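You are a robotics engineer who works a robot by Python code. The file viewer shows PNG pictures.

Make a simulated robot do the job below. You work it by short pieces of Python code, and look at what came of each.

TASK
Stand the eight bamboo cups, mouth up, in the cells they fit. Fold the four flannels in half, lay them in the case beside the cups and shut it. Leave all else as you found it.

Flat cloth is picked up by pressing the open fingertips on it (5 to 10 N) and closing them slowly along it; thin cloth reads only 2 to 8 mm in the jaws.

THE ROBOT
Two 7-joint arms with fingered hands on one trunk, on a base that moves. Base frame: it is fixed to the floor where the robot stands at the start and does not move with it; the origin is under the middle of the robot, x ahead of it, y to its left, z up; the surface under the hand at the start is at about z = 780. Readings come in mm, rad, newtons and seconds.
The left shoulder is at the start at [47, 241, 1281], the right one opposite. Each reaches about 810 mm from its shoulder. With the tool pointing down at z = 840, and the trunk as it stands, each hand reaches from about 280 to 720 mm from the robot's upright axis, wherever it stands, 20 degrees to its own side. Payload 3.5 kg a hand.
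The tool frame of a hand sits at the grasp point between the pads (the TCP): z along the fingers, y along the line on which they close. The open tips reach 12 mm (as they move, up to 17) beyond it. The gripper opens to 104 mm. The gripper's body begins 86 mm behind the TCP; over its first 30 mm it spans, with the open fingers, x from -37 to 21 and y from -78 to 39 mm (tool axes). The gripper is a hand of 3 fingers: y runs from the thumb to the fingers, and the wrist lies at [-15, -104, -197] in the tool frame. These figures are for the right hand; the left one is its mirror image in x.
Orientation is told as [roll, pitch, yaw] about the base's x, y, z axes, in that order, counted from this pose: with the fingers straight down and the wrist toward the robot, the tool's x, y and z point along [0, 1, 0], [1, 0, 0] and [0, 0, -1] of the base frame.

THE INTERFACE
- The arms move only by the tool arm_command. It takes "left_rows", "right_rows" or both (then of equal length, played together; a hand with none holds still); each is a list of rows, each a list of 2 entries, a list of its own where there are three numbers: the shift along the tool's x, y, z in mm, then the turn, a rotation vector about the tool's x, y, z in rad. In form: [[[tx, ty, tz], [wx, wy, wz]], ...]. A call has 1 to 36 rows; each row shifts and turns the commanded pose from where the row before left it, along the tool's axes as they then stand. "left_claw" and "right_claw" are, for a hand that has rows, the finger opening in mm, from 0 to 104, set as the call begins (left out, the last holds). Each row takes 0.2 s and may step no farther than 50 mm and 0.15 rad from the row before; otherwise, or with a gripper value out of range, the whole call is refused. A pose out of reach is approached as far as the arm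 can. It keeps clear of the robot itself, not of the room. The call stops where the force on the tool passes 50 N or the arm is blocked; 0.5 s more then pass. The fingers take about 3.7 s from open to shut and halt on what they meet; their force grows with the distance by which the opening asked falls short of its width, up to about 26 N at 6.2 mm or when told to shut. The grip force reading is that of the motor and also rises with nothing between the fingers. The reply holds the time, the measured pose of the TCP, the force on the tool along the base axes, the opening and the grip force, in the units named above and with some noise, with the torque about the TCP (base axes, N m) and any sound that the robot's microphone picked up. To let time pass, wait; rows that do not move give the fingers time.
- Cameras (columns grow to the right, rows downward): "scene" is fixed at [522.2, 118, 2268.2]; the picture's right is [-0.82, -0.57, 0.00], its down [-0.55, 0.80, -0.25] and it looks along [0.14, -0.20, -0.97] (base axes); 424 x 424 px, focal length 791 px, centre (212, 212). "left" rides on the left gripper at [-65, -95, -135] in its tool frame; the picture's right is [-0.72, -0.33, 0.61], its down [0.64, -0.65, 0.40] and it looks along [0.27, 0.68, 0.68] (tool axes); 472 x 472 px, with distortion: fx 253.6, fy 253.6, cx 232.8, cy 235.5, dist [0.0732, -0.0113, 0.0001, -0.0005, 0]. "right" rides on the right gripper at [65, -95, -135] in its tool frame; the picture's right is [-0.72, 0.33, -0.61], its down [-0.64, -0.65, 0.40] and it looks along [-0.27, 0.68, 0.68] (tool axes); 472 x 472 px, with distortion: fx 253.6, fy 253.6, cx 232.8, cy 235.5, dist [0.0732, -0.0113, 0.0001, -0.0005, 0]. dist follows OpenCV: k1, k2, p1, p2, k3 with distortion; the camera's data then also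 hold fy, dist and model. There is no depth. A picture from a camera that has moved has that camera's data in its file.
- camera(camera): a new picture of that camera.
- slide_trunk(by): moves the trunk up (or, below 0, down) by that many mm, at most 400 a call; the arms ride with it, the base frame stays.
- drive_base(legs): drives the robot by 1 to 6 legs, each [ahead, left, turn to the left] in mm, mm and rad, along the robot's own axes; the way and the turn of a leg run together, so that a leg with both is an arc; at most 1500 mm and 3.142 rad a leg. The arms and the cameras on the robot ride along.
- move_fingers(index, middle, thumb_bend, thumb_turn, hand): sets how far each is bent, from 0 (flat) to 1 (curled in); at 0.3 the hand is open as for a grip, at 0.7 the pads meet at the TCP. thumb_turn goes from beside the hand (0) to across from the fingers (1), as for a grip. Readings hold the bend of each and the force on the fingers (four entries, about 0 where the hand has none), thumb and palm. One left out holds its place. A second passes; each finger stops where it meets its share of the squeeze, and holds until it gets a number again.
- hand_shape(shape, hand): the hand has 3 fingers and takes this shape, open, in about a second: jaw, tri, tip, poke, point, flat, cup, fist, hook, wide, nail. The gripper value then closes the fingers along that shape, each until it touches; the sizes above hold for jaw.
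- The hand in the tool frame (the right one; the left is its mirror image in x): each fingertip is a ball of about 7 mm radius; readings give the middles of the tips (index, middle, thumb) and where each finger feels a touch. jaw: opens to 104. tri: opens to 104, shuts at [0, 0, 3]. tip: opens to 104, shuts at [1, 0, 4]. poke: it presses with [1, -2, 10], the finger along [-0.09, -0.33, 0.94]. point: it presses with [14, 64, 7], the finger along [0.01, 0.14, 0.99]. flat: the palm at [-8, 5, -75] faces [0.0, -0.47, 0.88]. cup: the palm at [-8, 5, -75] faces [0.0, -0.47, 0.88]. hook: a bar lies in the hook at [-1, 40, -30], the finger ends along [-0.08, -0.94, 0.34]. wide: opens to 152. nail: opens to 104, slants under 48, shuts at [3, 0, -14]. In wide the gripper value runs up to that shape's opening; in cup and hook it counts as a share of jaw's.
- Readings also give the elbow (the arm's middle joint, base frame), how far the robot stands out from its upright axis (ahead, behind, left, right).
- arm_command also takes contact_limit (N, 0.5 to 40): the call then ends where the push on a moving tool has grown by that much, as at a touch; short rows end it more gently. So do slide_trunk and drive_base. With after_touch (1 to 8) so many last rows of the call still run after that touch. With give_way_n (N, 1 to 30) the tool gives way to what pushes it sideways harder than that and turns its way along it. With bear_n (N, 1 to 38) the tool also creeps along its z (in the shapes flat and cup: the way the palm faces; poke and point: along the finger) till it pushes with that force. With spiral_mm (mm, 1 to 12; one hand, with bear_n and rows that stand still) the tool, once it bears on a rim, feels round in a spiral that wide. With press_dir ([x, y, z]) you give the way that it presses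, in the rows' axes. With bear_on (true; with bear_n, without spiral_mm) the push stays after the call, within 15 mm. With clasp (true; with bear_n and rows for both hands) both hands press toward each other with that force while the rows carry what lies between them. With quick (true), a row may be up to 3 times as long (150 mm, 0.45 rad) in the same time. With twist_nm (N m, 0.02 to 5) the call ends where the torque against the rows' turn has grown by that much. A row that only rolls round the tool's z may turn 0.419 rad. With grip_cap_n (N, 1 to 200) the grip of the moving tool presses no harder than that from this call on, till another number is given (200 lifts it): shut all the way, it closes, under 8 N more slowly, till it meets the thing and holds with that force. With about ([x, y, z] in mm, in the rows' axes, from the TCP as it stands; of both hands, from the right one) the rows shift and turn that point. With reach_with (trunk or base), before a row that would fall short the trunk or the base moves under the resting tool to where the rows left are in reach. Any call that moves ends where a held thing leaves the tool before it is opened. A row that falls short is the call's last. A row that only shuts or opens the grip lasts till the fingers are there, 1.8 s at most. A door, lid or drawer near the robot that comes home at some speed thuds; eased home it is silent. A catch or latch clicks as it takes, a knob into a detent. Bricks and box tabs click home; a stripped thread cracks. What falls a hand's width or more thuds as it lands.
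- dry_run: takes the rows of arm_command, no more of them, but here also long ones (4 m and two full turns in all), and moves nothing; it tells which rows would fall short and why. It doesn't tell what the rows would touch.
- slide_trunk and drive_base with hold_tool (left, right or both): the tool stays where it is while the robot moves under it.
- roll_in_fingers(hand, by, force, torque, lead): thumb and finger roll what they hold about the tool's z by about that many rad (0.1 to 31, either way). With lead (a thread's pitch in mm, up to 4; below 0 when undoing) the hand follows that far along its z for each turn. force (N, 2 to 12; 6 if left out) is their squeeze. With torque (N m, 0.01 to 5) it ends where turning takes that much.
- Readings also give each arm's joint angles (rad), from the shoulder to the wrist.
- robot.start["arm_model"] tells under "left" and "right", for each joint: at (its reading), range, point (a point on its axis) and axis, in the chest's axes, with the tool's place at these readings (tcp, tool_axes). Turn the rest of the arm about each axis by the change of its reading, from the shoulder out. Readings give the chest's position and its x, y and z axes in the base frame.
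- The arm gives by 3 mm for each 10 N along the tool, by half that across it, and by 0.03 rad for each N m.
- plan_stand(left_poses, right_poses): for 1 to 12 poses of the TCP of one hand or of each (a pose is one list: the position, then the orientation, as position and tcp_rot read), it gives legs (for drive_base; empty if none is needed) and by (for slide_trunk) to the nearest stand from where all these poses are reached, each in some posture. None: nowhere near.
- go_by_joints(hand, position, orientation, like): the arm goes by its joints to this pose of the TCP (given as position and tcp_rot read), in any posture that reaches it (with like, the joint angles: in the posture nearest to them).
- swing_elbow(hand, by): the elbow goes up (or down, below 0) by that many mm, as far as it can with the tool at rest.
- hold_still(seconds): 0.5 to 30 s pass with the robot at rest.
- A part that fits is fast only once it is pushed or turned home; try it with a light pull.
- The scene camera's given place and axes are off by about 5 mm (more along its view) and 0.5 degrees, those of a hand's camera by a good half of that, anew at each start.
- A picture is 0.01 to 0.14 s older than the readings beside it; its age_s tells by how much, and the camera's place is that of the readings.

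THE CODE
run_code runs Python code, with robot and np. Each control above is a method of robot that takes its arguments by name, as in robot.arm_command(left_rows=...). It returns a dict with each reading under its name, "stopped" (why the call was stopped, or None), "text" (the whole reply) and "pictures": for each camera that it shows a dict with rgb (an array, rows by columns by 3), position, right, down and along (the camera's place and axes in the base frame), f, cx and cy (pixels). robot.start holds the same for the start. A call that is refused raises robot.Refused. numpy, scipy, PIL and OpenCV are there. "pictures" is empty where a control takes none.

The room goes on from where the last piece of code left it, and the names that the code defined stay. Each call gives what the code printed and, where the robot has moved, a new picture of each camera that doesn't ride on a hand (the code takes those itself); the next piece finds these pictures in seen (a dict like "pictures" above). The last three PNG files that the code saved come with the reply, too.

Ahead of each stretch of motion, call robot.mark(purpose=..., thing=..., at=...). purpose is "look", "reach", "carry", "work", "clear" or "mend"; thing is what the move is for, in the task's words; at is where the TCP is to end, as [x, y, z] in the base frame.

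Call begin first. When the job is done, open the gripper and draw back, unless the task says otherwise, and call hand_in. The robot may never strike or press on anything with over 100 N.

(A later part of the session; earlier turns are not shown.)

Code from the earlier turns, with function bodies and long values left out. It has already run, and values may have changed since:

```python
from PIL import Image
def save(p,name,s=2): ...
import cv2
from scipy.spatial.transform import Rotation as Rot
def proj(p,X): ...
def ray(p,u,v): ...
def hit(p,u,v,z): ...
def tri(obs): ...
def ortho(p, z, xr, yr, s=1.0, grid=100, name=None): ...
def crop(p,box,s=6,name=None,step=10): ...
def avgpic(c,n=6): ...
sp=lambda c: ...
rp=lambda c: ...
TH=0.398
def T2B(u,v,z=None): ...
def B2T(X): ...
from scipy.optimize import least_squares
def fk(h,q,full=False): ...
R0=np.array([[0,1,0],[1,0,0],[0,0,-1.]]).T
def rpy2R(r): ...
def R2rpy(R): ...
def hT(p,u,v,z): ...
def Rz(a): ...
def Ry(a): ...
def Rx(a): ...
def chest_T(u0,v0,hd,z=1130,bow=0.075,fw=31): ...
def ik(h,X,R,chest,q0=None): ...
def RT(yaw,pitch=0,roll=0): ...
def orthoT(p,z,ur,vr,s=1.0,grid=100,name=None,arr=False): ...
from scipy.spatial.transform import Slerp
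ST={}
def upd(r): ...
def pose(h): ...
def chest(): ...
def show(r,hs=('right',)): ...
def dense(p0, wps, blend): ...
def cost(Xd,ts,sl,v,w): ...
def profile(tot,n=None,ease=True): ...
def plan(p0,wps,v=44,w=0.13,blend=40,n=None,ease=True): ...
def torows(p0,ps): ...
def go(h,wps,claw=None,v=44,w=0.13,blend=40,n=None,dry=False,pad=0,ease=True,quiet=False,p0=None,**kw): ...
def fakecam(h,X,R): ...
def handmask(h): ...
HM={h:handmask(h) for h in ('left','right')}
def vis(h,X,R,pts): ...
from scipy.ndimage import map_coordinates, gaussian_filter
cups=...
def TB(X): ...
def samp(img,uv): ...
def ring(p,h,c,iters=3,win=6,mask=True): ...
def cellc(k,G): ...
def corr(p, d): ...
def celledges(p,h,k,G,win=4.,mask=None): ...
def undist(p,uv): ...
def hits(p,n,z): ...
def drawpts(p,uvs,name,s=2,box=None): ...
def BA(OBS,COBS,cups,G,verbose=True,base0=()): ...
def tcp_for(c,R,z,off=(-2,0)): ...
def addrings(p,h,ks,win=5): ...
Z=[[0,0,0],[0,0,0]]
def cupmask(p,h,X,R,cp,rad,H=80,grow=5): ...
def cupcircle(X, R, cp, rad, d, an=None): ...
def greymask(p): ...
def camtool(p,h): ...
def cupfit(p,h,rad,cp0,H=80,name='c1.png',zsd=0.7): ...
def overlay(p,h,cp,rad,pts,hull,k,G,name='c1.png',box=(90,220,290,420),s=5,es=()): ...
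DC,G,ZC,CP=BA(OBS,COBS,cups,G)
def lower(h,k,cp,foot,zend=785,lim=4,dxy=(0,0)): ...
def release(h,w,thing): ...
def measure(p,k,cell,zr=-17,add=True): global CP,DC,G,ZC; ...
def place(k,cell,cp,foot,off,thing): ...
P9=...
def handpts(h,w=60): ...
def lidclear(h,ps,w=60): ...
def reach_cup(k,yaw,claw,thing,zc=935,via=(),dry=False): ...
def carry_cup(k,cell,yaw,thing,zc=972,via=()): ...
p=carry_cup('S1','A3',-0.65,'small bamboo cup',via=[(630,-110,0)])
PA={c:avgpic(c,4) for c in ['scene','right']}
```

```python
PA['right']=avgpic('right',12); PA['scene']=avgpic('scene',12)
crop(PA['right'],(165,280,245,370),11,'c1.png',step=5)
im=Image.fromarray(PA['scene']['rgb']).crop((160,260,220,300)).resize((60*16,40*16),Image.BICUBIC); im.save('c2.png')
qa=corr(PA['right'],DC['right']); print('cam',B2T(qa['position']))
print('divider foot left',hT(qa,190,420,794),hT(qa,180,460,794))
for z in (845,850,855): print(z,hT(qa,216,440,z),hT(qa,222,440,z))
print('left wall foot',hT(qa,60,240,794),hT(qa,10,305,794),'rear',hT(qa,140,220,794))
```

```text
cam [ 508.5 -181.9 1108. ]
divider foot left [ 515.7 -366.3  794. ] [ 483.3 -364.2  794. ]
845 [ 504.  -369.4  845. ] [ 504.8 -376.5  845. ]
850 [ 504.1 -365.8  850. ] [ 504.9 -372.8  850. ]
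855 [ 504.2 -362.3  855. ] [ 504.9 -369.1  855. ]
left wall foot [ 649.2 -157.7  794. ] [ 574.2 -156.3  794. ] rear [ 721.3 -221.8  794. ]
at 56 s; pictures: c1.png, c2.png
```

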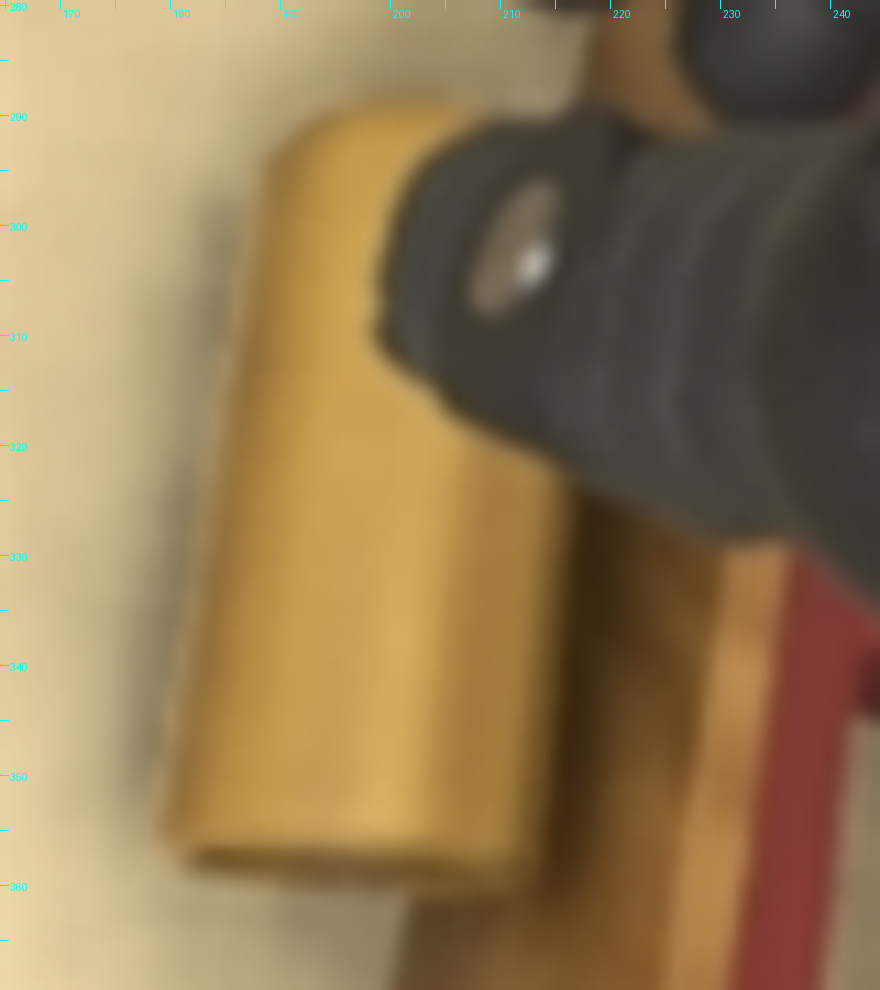

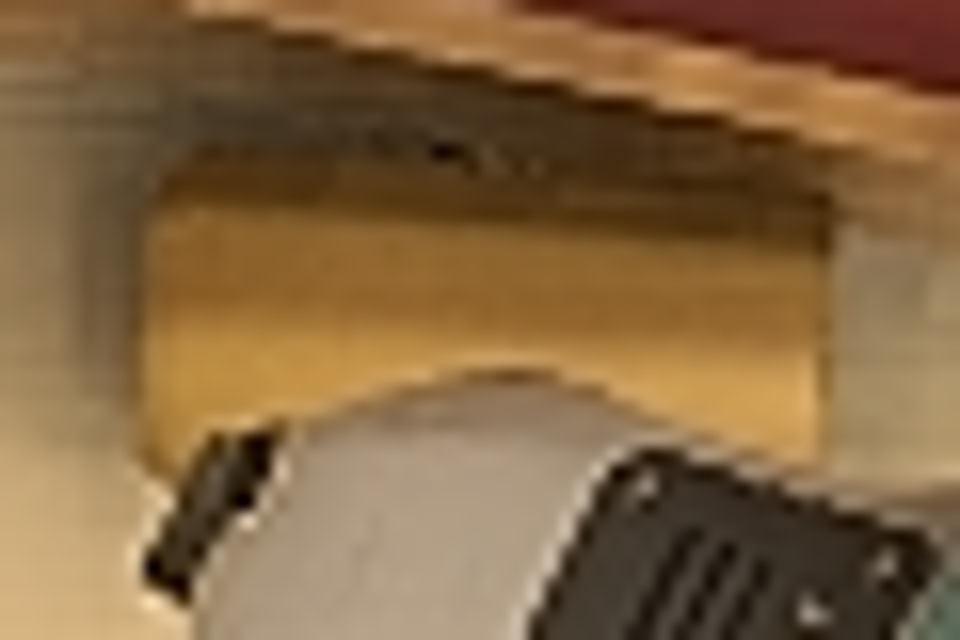

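```python
def lying_pts(c,L=80,rad=21,ch=2.5):
    u,v,z,a=c; d=np.array([np.cos(a),np.sin(a),0]); e=np.array([-d[1],d[0],0]); an=np.linspace(0,2*np.pi,90,endpoint=False)
    cir=lambda s,r:np.array([u,v,z])+d*s+r*(np.outer(np.cos(an),e)+np.outer(np.sin(an),[0,0,1]))
    return np.r_[cir(-L/2,rad-.5),cir(L/2-ch,rad),cir(L/2,rad-ch)]
def lying_hull(q,c): return cv2.convexHull(proj(q,TB(lying_pts(c))).astype(np.float32))
obs=[(188.3,296),(183.7,325),(179.3,354),(216.7,327),(213.6,356),(196,360.6),(200,288.6),(192,291)]
f=lambda c:np.array([cv2.pointPolygonTest(lying_hull(qa,[c[0],c[1],811.5,c[2]]),o,True) for o in obs])
s=least_squares(f,[610,-340,.15],jac=lambda c:np.array([(f(c+e)-f(c-e))/(2*e.max()) for e in np.diag([.3,.3,.005])]).T); print(s.x,round(s.x[2],3),s.fun)
LY=[s.x[0],s.x[1],811.5,s.x[2]]
drawpts(PA['right'],proj(qa,TB(lying_pts(LY))),'c1.png',8,(150,270,260,380))
def RL(yaw,lean): # lean>0: hand leans to its left (+x side)
    return Rz(TH+yaw)@Rx(-lean)@R0
print(B2T(-RL(0,.5)[:,2]))
for nm,X,R in [('ends',T2B(610,-340,822),RT(.16)),('lay',T2B(600,-275,822),RT(-.78)),('tilt',T2B(586,-261,815),RL(.79,.78)),('up',T2B(590,-265,860),RL(-.6,-.79)),('up0',T2B(590,-265,860),RL(0,-.79)),('up.4',T2B(590,-265,860),RL(0.4,-.79))]:
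    q_,e=ik('right',X,R,chest(),ST['right_joint angles']); print(nm,np.round(q_,2).tolist(),round(e,1))
```

```text
[ 611.7 -342.4    0.1] 0.118 [-0.2 -0.2 -0.1 -0.3  0.   0.2  0.   0.4]
[-0.   0.5  0.9]
ends [0.86, 1.36, -1.06, 1.63, 1.09, -0.64, 0.48] 0.0
lay [0.93, 1.04, -1.04, 1.79, 0.52, -1.54, 1.69] 0.0
tilt [0.83, 1.27, -1.29, 2.03, -0.03, -0.89, 0.58] 0.0
up [0.6, 1.5, -1.05, 1.99, -0.03, -0.53, 2.62] 0.0
up0 [0.13, 0.85, 0.2, 1.56, 1.54, -0.97, 0.15] 0.0
up.4 [0.51, 0.88, -0.06, 1.14, 1.78, -1.32, -0.33] 0.0
at 56 s; pictures: c1.png
```

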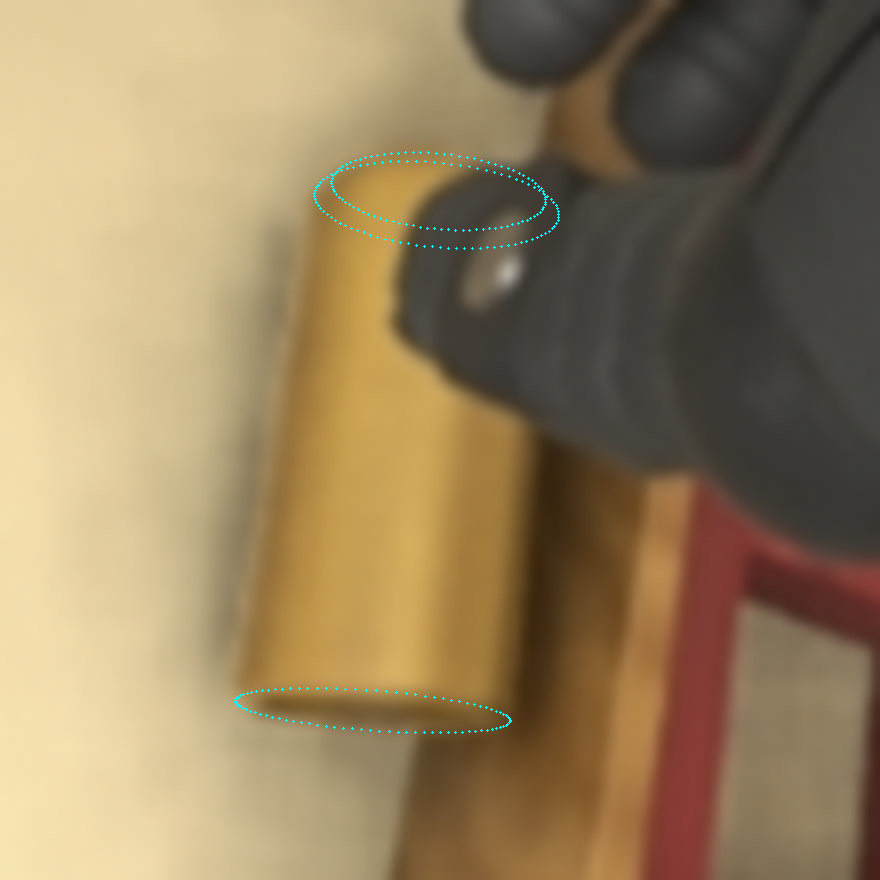

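```python
R=RT(LY[3]); X=tcp_for(LY,R,868,(-1.5,0))
robot.mark(purpose='mend',thing='fallen bamboo cup',at=list(X-[0,0,46]))
r=go('right',[(X+[0,0,35],R),(X,R)],claw=102,n=13,blend=30)
PB=avgpic('right',4); qb=corr(PB,DC['right'])
drawpts(PB,proj(qb,TB(lying_pts(LY))),'c1.png',4,(80,190,330,440)); print(ST['right_fingertips'])
```

```text
t=58.8 stopped=None
 right T=[ 611.6 -341.2  867.4] rpyT=[0.002, 0.002, 0.115] F=[-0.4  0.2  0.3] w=97.6 g=0.1 ff=[0.1, 0.0, 0.1, 0.0, 0.0, 0.0] q=[0.901, 1.414, -0.988, 1.7, 1.115, -0.763, 0.517] 
 ["right joints allow a turn about the tool's z of: [2.793, -1.745]"]
[[5.9, 54.1, 4.2], [-11.0, 58.5, 4.4], [0.2, -58.2, 2.0]]
at 59 s; pictures: scene, c1.png
```

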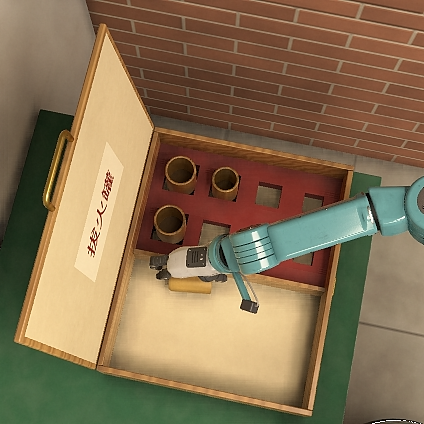

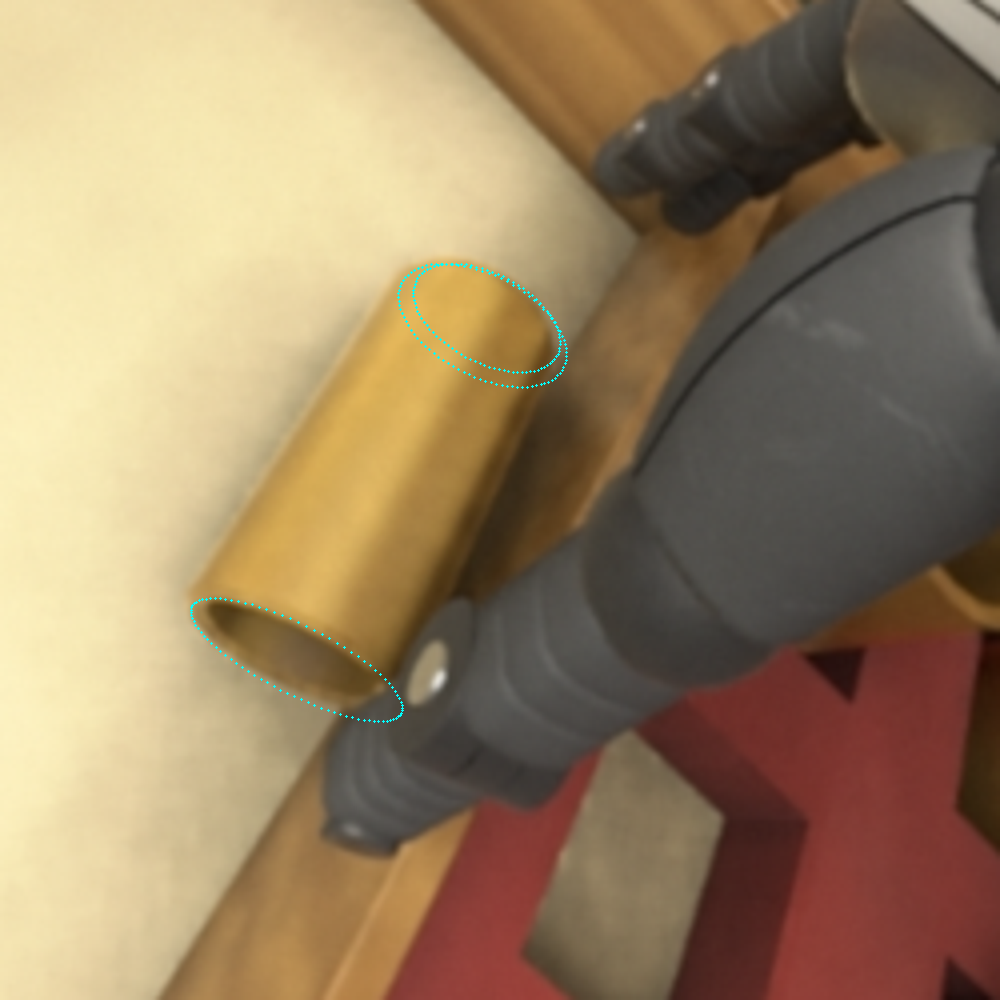

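```python
LY[1]+=0.8; X=tcp_for(LY,R,821,(-1.5,0))
r=go('right',[(X,R)],v=9,contact_limit=5,ease=False)
if r['stopped'] is None:
    r=upd(robot.arm_command(right_rows=[Z],right_claw=0,grip_cap_n=8)); show(r); print(ST['right_fingertips'])
p=avgpic('right',3); crop(p,(80,190,330,440),4,'c1.png')
```

```text
t=61.1 stopped=None
 right T=[ 611.7 -339.7  821.7] rpyT=[-0.003, 0.0, 0.12] F=[-0.5  0.4  0.2] w=97.6 g=0.1 ff=[0.0, 0.0, 0.1, 0.0, 0.1, 0.0] q=[0.833, 1.353, -1.019, 1.634, 1.031, -0.67, 0.55] 
 ["right joints allow a turn about the tool's z of: [2.618, -0.175]"]
t=63.0 stopped=None
 right T=[ 611.9 -339.5  822.1] rpyT=[-0.003, 0.0, 0.12] F=[-0.2  0.3  0.6] w=79.9 g=8.1 ff=[0.5, 4.9, 0.0, 0.0, 5.1, 0.1] q=[0.833, 1.353, -1.019, 1.635, 1.031, -0.67, 0.55] 
 ['left_mean force: [0.42, 0.11, 0.99]', 'right_mean force: [-0.5, 0.14, 0.4]', 'right_touch: [[6.1, 41.7, -4.1], [-10.4, 40.7, 4.0], [-0.3, -37.1, -5.7]]', "right joints allow a turn about the tool's z of: [2.618, -0.175]"]
[[5.3, 49.8, 4.4], [-10.7, 46.2, 3.7], [0.4, -41.4, 4.4]]
at 63 s; pictures: scene, c1.png
```

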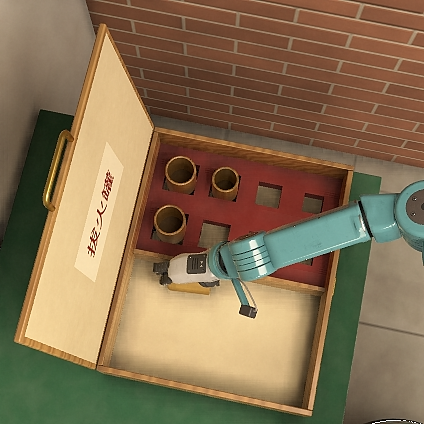

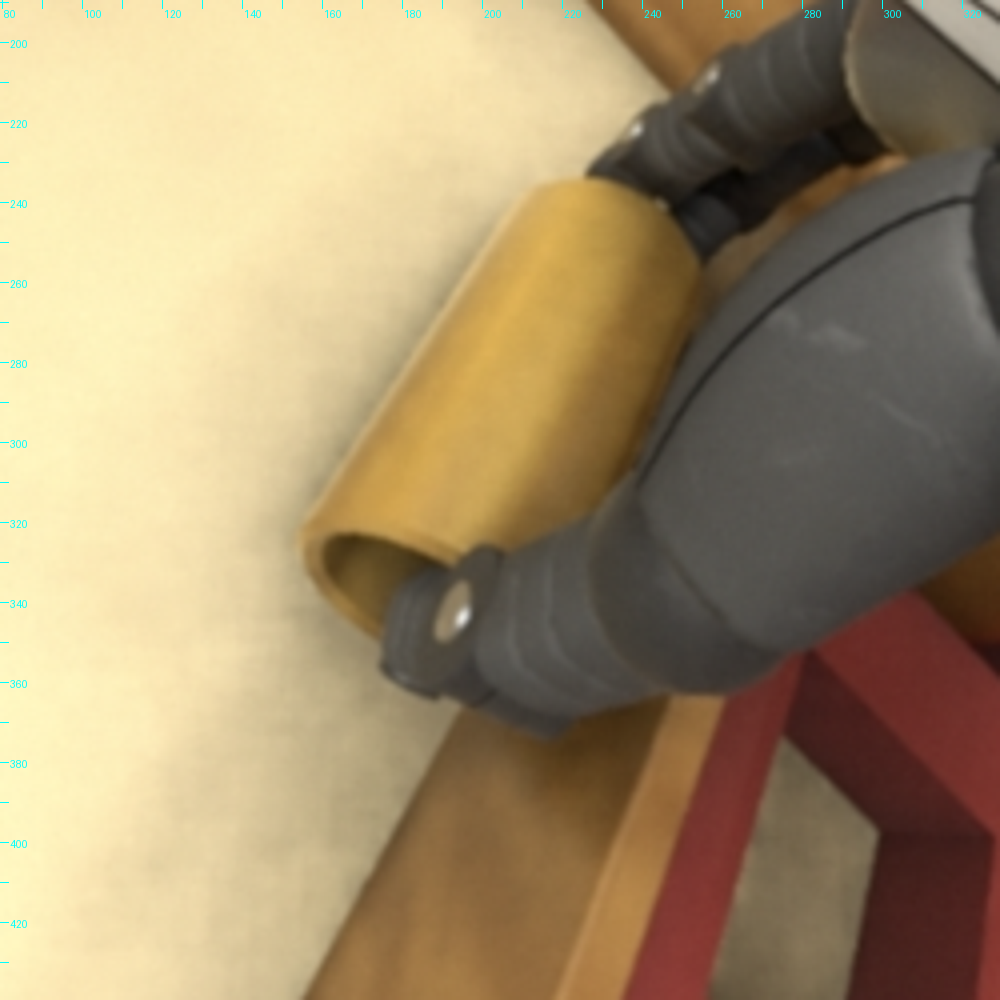

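```python
wp=[(T2B(610,-328,828),RT(0.08)),(T2B(604,-285,828),RT(-0.78))]
robot.mark(purpose='mend',thing='fallen bamboo cup',at=list(T2B(604,-285,822)))
r=go('right',wp,v=14,w=0.11,blend=10)
if r['stopped'] is None:
    r=go('right',[(T2B(604,-285,819),RT(-0.78))],v=3,contact_limit=3,ease=False)
    print(ST['right_fingertips'])
p=avgpic('right',3); crop(p,(80,190,330,440),4,'c1.png')
```

```text
t=65.7 stopped=None
 right T=[ 603.4 -284.8  827.7] rpyT=[-0.002, -0.003, -0.775] F=[ 0.2 -0.6 -0.8] w=74.8 g=8.0 ff=[0.3, 5.0, 0.0, 0.0, 5.2, 0.0] q=[0.894, 1.049, -0.972, 1.785, 0.518, -1.541, 1.642] 
 ['right_touch: [-, [-9.8, 37.5, 3.3], [0.3, -37.2, -17.0]]', "right joints allow a turn about the tool's z of: [2.094, -2.967]"]
t=67.1 stopped=stopped in row 3 (right hand): the force on the tool changed by as much as was asked; the commanded pose now lies on the row's line, as far along as the tool got
 right T=[ 603.9 -286.1  820.8] rpyT=[0.0, -0.002, -0.784] F=[-0.6  0.3  0.7] w=72.9 g=8.1 ff=[0.5, 6.0, 0.0, 0.0, 6.6, 0.0] q=[0.883, 1.042, -0.974, 1.768, 0.51, -1.529, 1.651] 
 ['right_touch: [[6.6, 39.8, -3.5], [-11.0, 37.6, 2.8], [0.5, -36.4, -17.1]]', "right joints allow a turn about the tool's z of: [1.92, -2.793]", "stopped in row 3 (right hand): the force on the tool changed by as much as was asked; the commanded pose now lies on the row's line, as far along as the tool got"]
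[[5.7, 46.0, 5.7], [-11.0, 42.4, 3.8], [1.8, -38.5, 2.7]]
at 67 s; pictures: scene, c1.png
```

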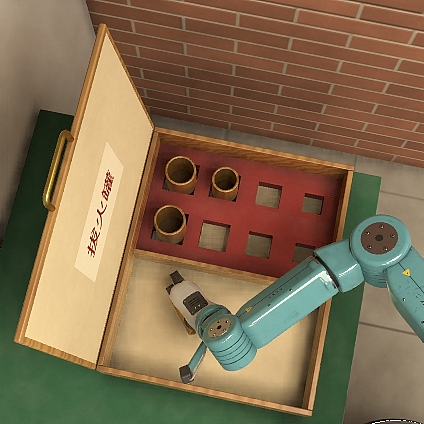

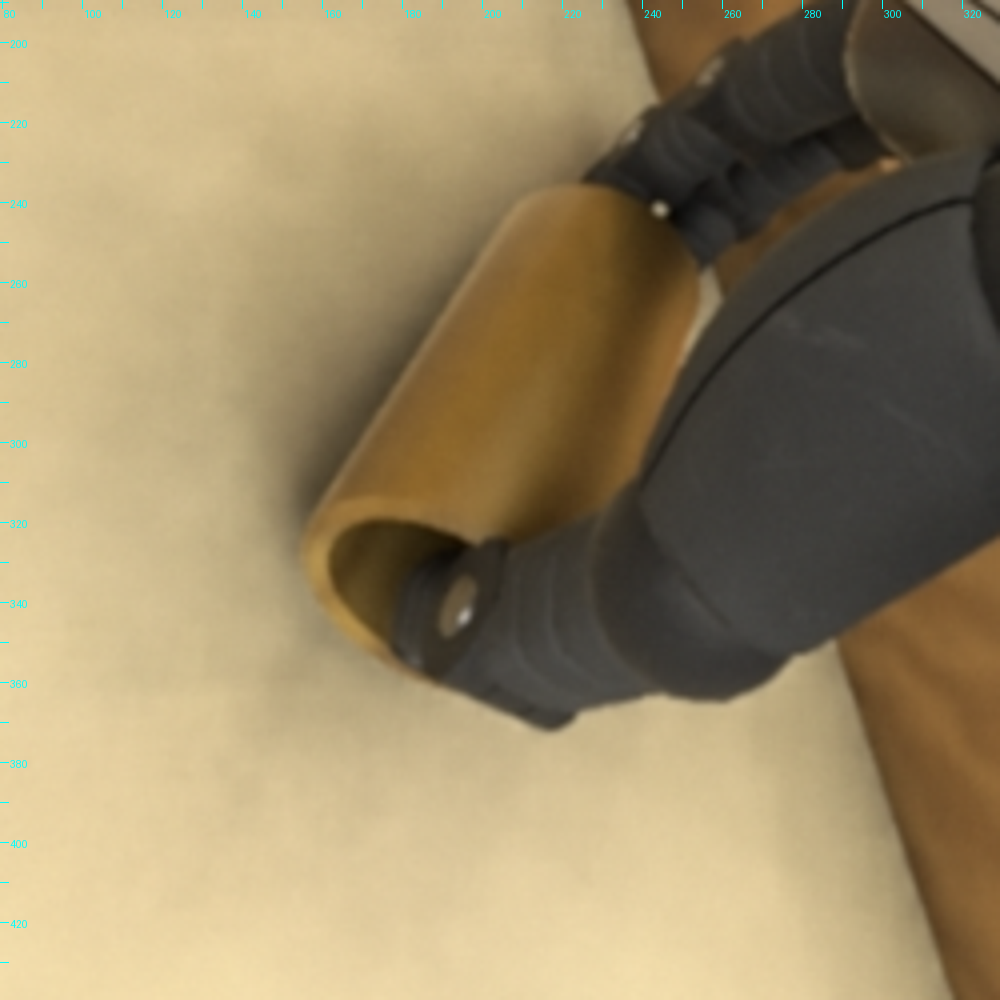

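```python
r=upd(robot.arm_command(right_rows=[Z],right_claw=95)); print(ST['right_gripper_width'],ST['right_finger forces'])
p=avgpic('right',3); q=corr(p,DC['right']); LY=[603,-287,811.5,-0.78]
drawpts(p,proj(q,TB(lying_pts(LY))),'c1.png',4,(80,190,330,440))
X0,R0_=pose('right'); Rg=RL(0.79,0.78); gp=T2B(603-20*.707,-287+20*.707,811.5); Xa=gp-Rg[:,2]*62
wp=[(X0+[0,0,55],R0_),(Xa+[0,0,25],RL(0.4,0.45)),(Xa,Rg)]
go('right',wp,v=25,blend=20,dry=True)
```

```text
95.3 [0.0, 0.0, 0.1, 0.0, 0.1, 0.0]
17 rows: every row is in reach
right fingertips at the last pose, as now bent (base frame): [[628.0, 45.0, 849.0], [639.0, 39.0, 861.0], [590.0, -59.0, 854.0]]
at 69 s; pictures: scene, c1.png
```

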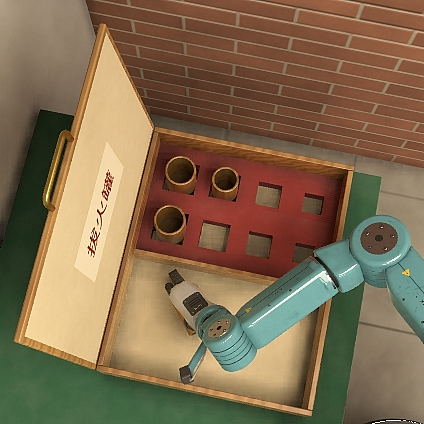

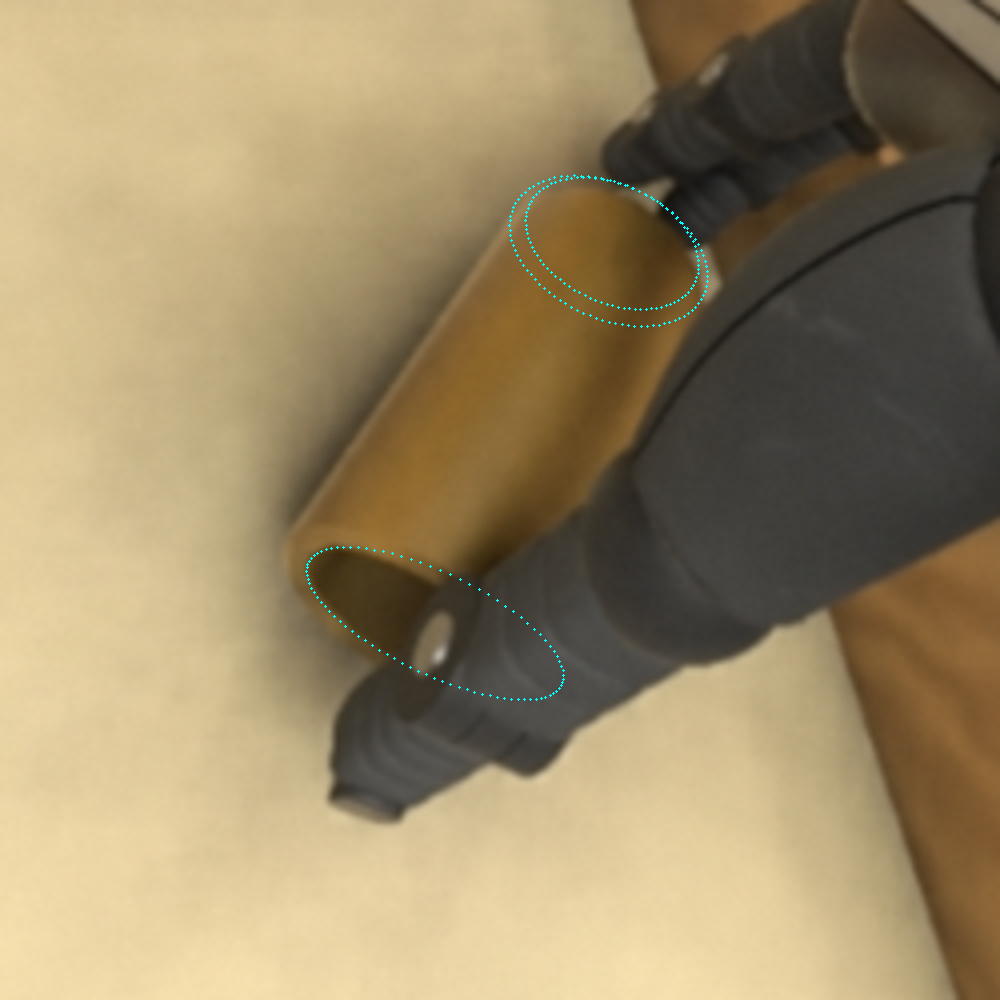

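```python
gp=T2B(589,-271,811.5); Xa=gp+[0,0,48]
wp=[(X0+[0,0,52],R0_),(Xa+[0,0,12],RL(0.6,0.65)),(Xa,Rg)]
robot.mark(purpose='mend',thing='fallen bamboo cup',at=list(gp))
r=go('right',wp,v=28,blend=15,claw=84)
PC=avgpic('right',4); qc=corr(PC,DC['right']); LY=[603.5,-285,811.5,-0.8]
drawpts(PC,proj(qc,TB(lying_pts(LY))),'c1.png',4,(60,200,310,450))
```

```text
t=72.4 stopped=None
 right T=[ 588.6 -271.9  859.4] rpyT=[-0.78, -0.004, 0.794] F=[-1.  -2.7 -1.4] w=85.1 g=0.1 ff=[0.0, 0.0, 0.1, 0.0, 0.0, 0.0] q=[0.846, 1.361, -1.196, 2.117, 0.11, -0.885, 0.482] 
 ["right joints allow a turn about the tool's z of: [4.363, -4.014]"]
at 72 s; pictures: scene, c1.png
```

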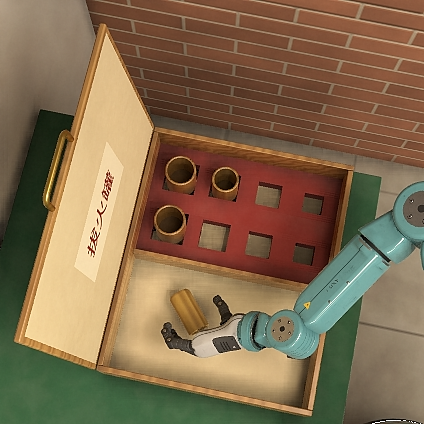

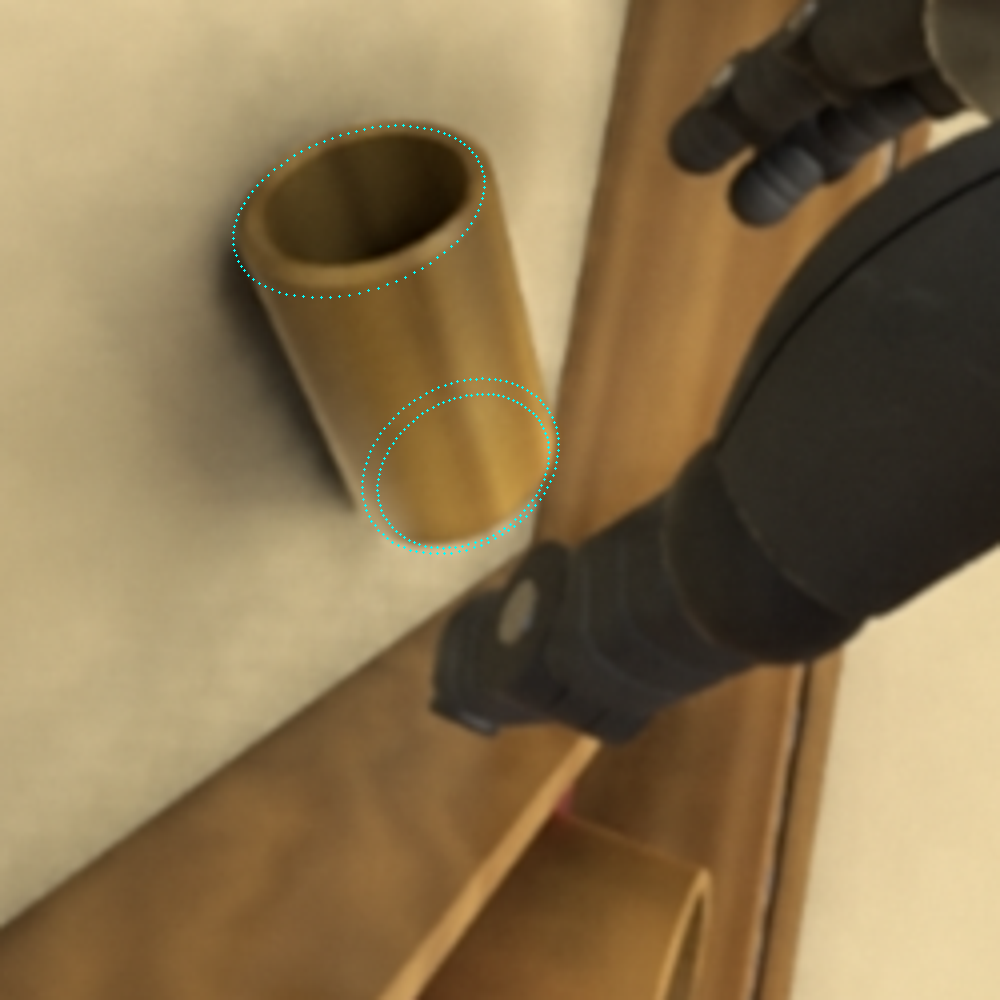

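```python
obs=[(a/4-.5+60,b/4-.5+200) for a,b in [(238,225),(400,120),(495,175),(541,370),(440,557),(352,510),(287,365),(300,146)]]
f=lambda c:np.array([cv2.pointPolygonTest(lying_hull(qc,[c[0],c[1],811.5,c[2]]),o,True) for o in obs])
s=least_squares(f,[603.5,-285,-.8],jac=lambda c:np.array([(f(c+e)-f(c-e))/(2*e.max()) for e in np.diag([.3,.3,.005])]).T); print(s.x,round(s.x[2],3),s.fun)
LY=[s.x[0],s.x[1],811.5,s.x[2]]; Rg=RL(LY[3]+np.pi/2,0.785)
gp=T2B(LY[0]-19*np.cos(LY[3]),LY[1]-19*np.sin(LY[3]),811.5); Xg=gp-Rg@np.array([0,-1.5,3.5])
r=go('right',[(Xg,Rg)],v=9,claw=56,contact_limit=5,ease=False)
if r['stopped'] is None:
    r=upd(robot.arm_command(right_rows=[Z],right_claw=0,grip_cap_n=10)); show(r); print(ST['right_fingertips'])
PD=avgpic('right',3); drawpts(PD,proj(corr(PD,DC['right']),TB(lying_pts(LY))),'c1.png',4,(100,180,350,430))
```

```text
[ 602.4 -284.3   -0.9] -0.861 [ 0.1  0.3 -0.9 -1.3  0.5 -0.4 -1.5  0.1]
t=74.6 stopped=None
 right T=[ 590.1 -267.   813.8] rpyT=[-0.782, -0.003, 0.71] F=[-0.7 -2.4 -1.7] w=55.9 g=0.1 ff=[0.1, 0.1, 0.0, 0.0, 0.1, 0.0] q=[0.827, 1.241, -1.272, 2.018, -0.023, -0.963, 0.607] 
 ["right joints allow a turn about the tool's z of: [4.014, -4.014]"]
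t=76.3 stopped=None
 right T=[ 589.9 -267.   814.1] rpyT=[-0.782, -0.003, 0.712] F=[-0.7 -2.5 -1.9] w=35.4 g=10.2 ff=[6.6, 2.2, 0.0, 0.1, 8.7, 0.0] q=[0.827, 1.241, -1.271, 2.018, -0.023, -0.963, 0.607] 
 ['left_mean force: [0.25, -0.38, 0.76]', 'right_mean force: [-0.72, -2.52, -1.66]', 'right_touch: [[6.0, 18.4, 3.9], [-9.5, 18.6, 5.2], [0.2, -22.0, 3.1]]', "right joints allow a turn about the tool's z of: [4.014, -4.014]"]
[[6.1, 23.2, 4.5], [-11.4, 22.6, 3.0], [0.0, -27.6, 2.8]]
at 76 s; pictures: scene, c1.png
```

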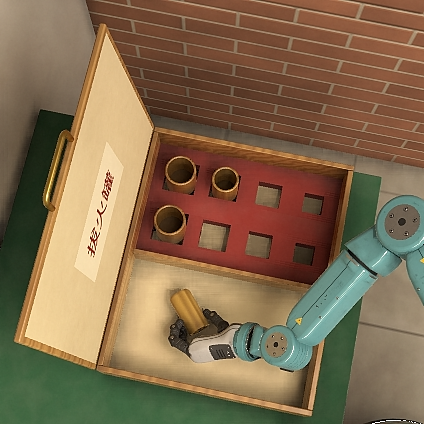

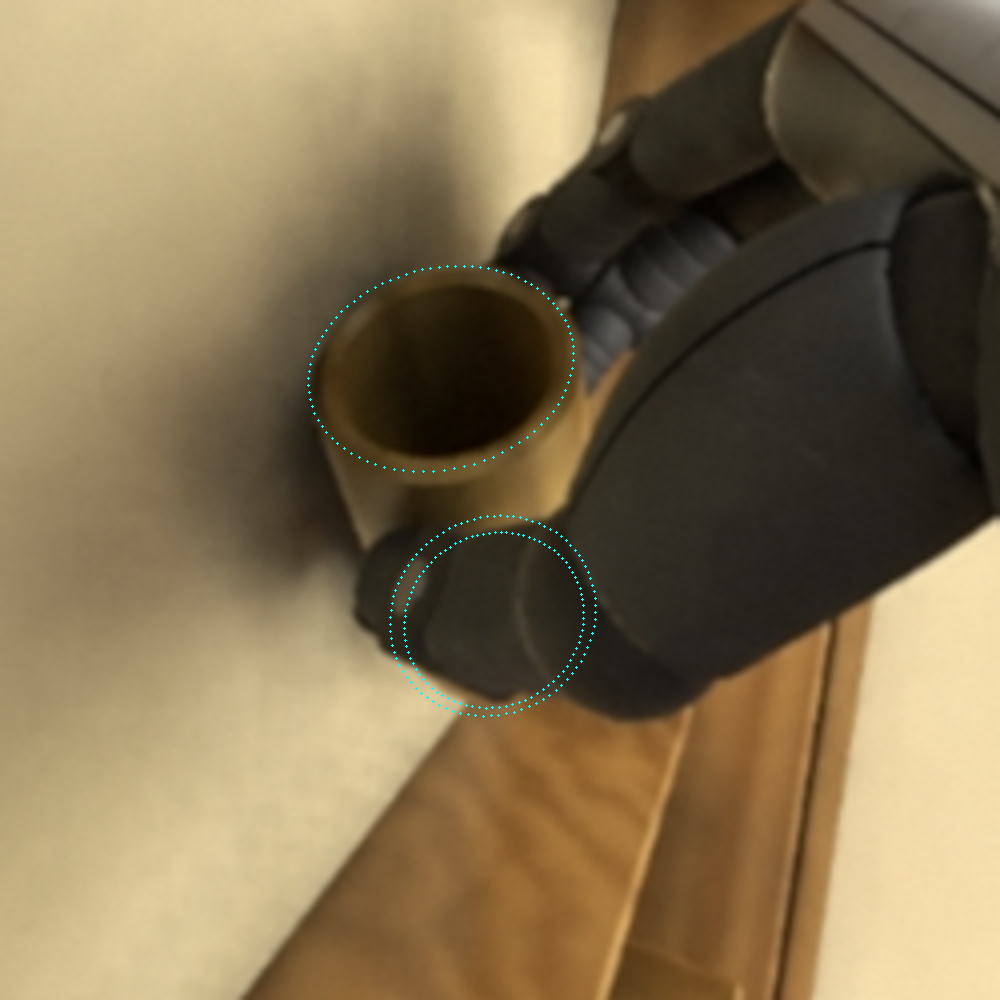

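```python
X0,R0_=pose('right'); Ru=RL(-0.55,-0.785); Xu=T2B(582,-268,866)
Rm=Slerp([0,1],Rot.from_matrix([R0_,Ru]))
wp=[(X0+[0,0,16],Rm(0.05).as_matrix()),(T2B(586,-268,858),Rm(0.5).as_matrix()),(Xu,Ru)]
ps=plan((X0,R0_),wp,v=14,w=.12,blend=8)
ax=np.array([-.707,0,.707]); g0=np.array([0,-2,3.5])
print([round(float((X+R@(g0+61*ax))[2]-21*np.sqrt(max(0,1-(R@ax)[2]**2))),0) for X,R in ps])
d=go('right',wp,v=14,w=.12,blend=8,dry=True)
if 'every row' in d['text']:
    robot.mark(purpose='mend',thing='fallen bamboo cup',at=list(Xu-[0,0,12]))
    r=go('right',wp,v=14,w=.12,blend=8); print(ST['right_fingertips'])
PE=avgpic('right',3); save(PE,'r.png')
```

```text
[795.0, 803.0, 800.0, 799.0, 798.0, 797.0, 796.0, 796.0, 795.0, 794.0, 793.0, 793.0, 794.0, 795.0, 797.0, 799.0, 801.0, 802.0]
18 rows: every row is in reach
right fingertips at the last pose, as now bent (base frame): [[664.0, -18.0, 867.0], [662.0, -30.0, 856.0], [613.0, -15.0, 864.0]]
t=80.3 stopped=None
 right T=[ 581.6 -267.7  866. ] rpyT=[0.782, 0.0, -0.553] F=[ 1.1 -1.9  0.9] w=33.0 g=10.3 ff=[7.3, 2.0, 0.1, 0.0, 9.4, 0.0] q=[0.538, 1.546, -1.002, 2.011, -0.04, -0.468, 2.623] 
 ['right_touch: [[5.9, 19.0, 4.3], [-9.4, 17.9, 6.0], [1.0, -21.2, 2.6]]', "right joints allow a turn about the tool's z of: [2.269, -0.175]"]
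[[6.1, 23.2, 4.5], [-11.2, 22.4, 3.7], [1.2, -26.6, 3.3]]
at 80 s; pictures: scene, r.png
```

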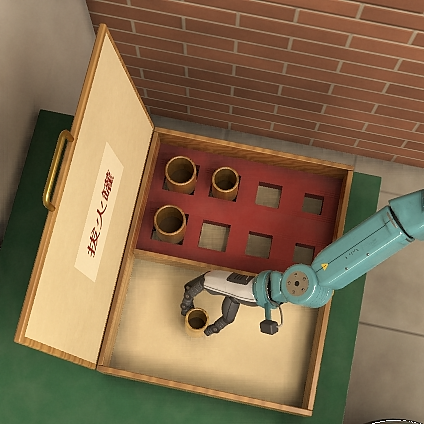

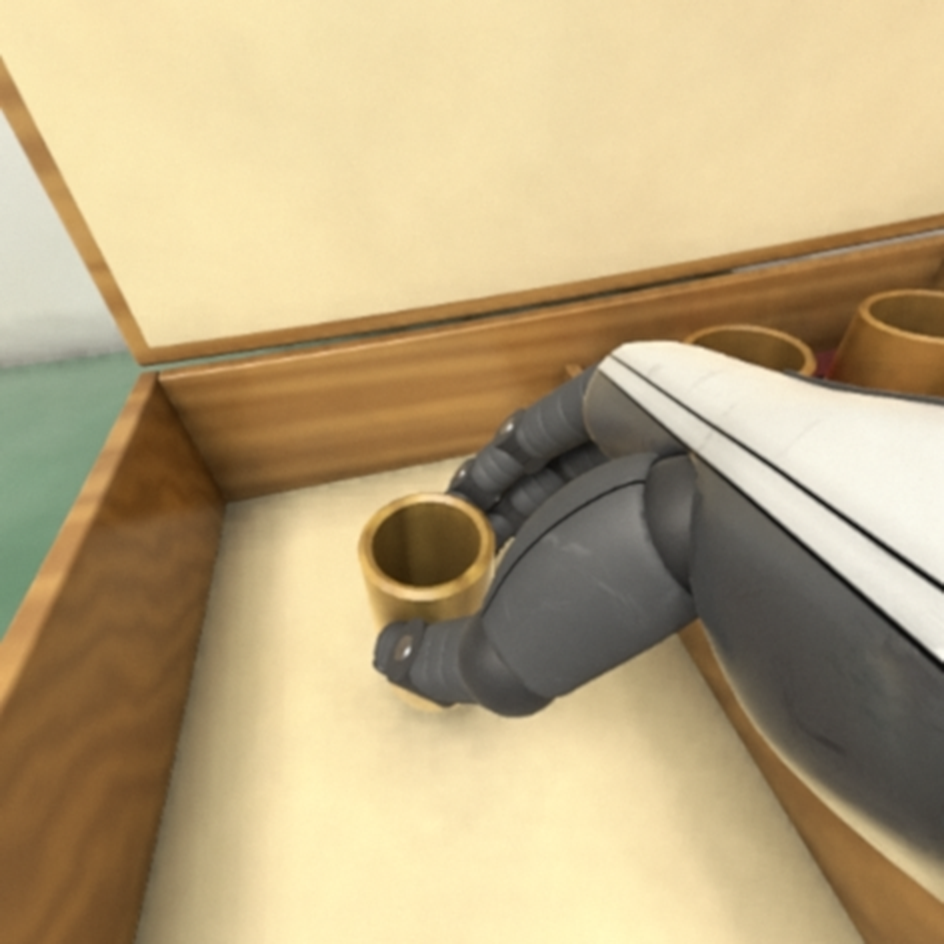

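```python
X0,R0_=pose('right')
r=go('right',[(X0-[0,0,19],R0_)],v=4,contact_limit=3,ease=False)
X0,R0_=pose('right')
if r['stopped'] and X0[2]<858:
    r=upd(robot.arm_command(right_rows=[Z],right_claw=58))
    p=avgpic('right',3); cc=B2T(X0+R0_@np.array([1.5,-2,2]))
    o=ring(corr(p,DC['right']),'right',[cc[0],cc[1],870.5,21],win=6,mask=True); print(cc,o and (o[0],len(o[1]),o[2]))
    drawpts(p,o[1],'c1.png',4,(100,180,350,430))
```

```text
t=82.0 stopped=stopped in row 5 (right hand): the force on the tool changed by as much as was asked; the commanded pose now lies on the row's line, as far along as the tool got
 right T=[ 582.1 -267.5  851.1] rpyT=[0.78, -0.002, -0.553] F=[ 1.1 -2.   1.3] w=34.2 g=10.0 ff=[7.1, 2.4, 0.0, 0.1, 9.5, 0.1] q=[0.518, 1.511, -1.007, 1.977, -0.098, -0.464, 2.653] 
 ['right_touch: [[6.2, 18.3, 4.4], [-8.8, 17.9, 6.0], [-0.6, -21.9, 2.9]]', "right joints allow a turn about the tool's z of: [2.443, -0.175]", "stopped in row 5 (right hand): the force on the tool changed by as much as was asked; the commanded pose now lies on the row's line, as far along as the tool got"]
[ 581.7 -264.4  850.7] (array([ 583.1, -259.3,   20.1]), 28, np.float64(0.5152359814184743))
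at 83 s; pictures: scene, c1.png
```

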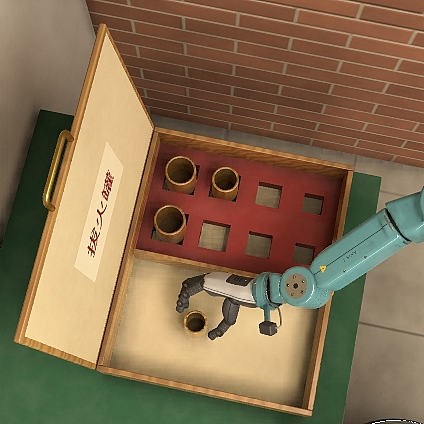

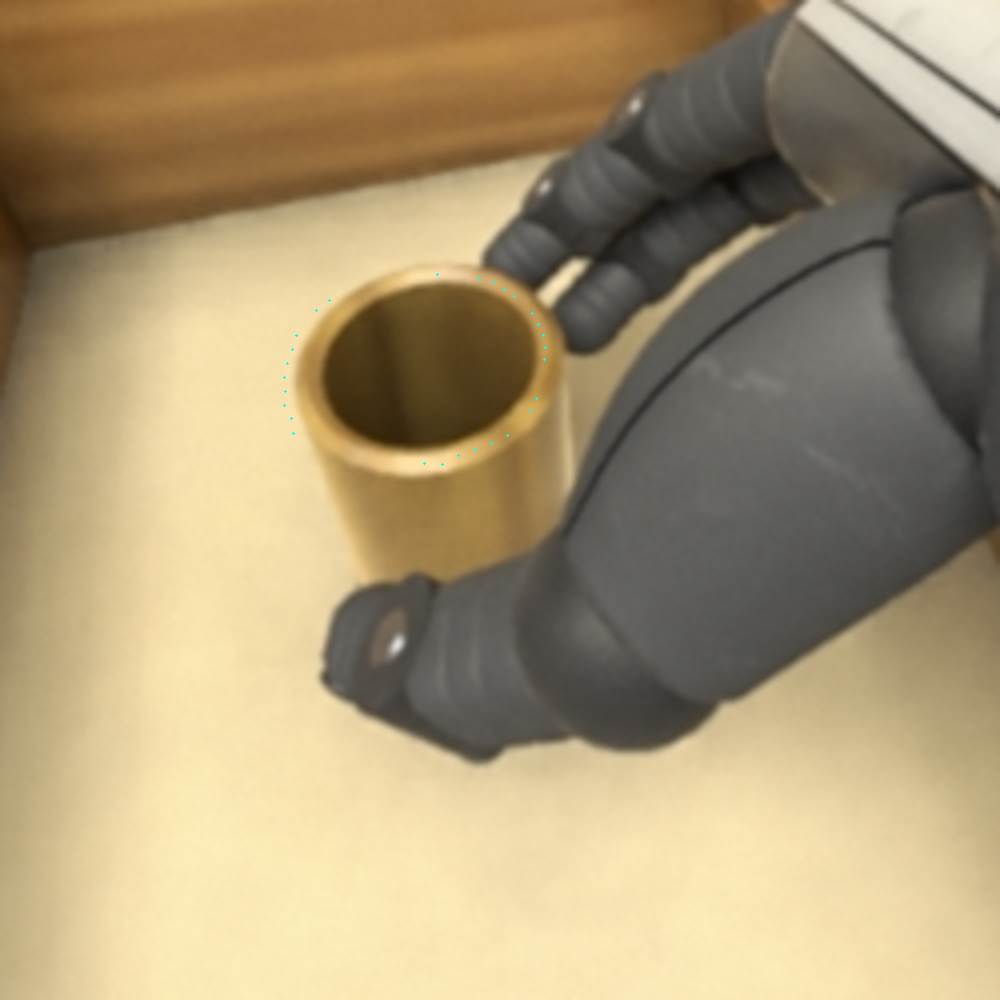

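```python
def ring_in(p,h,c,win=7):
    lum=p['rgb'].astype(float)@[.5,.4,.1]; u,v,z,R=c; Rm=R-3.6; gm=greymask(p).astype(float)
    an=np.linspace(0,2*np.pi,60,endpoint=False)
    for it in range(4):
        w=win if it==0 else 2.5; rr=Rm+np.linspace(-w,w,41)
        X=np.stack([u+np.cos(an)[:,None]*rr,v+np.sin(an)[:,None]*rr,np.full((60,41),z)],-1); uv=proj(p,TB(X))
        pr=gaussian_filter(np.log(samp(lum,uv)+10),(0,1.5)); g=np.gradient(pr,axis=1); i=g.argmax(1); U=uv[np.arange(60),i]
        ok=(i>2)&(i<38)&(g.max(1)>.01)&((uv>1)&(uv<470)).all((1,2))&~(samp(HM[h].astype(float),U)>0)&~(samp(gm,U)>0.9)
        pts=X[np.arange(60),i][ok]
        if ok.sum()<12: return None
        s=least_squares(lambda a:np.r_[np.hypot(pts[:,0]-a[0],pts[:,1]-a[1])-a[2],(a[2]-(R-3.6))*1.0],[u,v,Rm],loss='cauchy',f_scale=.4); u,v,Rm=s.x
    return s.x,U[ok],np.median(np.abs(s.fun))
o=ring_in(corr(p,DC['right']),'right',[583,-261,870.5,21]); print(o[0],len(o[1]),o[2])
o9=ring_in(corr(P9,DC['right']),'right',cups['M1']); print('check on an earlier picture',o9[0],cups['M1'])
cups['S1'][:3]=[o[0][0],o[0][1],870.5]
R=RT(-0.55); X=tcp_for(cups['S1'],R,852,(0.5,-2)); print(B2T(X))
robot.mark(purpose='mend',thing='fallen bamboo cup',at=list(X))
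r=go('right',[(X,R)],w=0.12)
p=avgpic('right',3); X,R=pose('right'); o=ring_in(corr(p,DC['right']),'right',cups['S1'],win=4); print(o[0],'in tool',R.T@(T2B(o[0][0],o[0][1],870.5)-X))
drawpts(p,o[1],'c1.png',4,(100,180,350,430))
```

```text
[ 582.7 -261.6   16.4] 60 0.11701100528405206
check on an earlier picture [495.7  37.   20.5] [np.float64(495.1050141335946), np.float64(37.52749329035595), np.float64(860.4779980472387), np.float64(24.85069621538722)]
[ 584.1 -263.1  852. ]
t=85.3 stopped=None
 right T=[ 583.1 -262.9  851.9] rpyT=[0.0, 0.007, -0.557] F=[-0.3 -0.1  0.2] w=57.4 g=0.0 ff=[0.1, 0.0, 0.2, 0.1, 0.0, 0.0] q=[0.93, 1.154, -1.016, 1.96, 0.583, -1.473, 1.546] 
 ["right joints allow a turn about the tool's z of: [1.92, -3.84]"]
[ 583.7 -260.1   16.5] in tool [  2.7  -1.1 -18.6]
at 85 s; pictures: scene, c1.png
```

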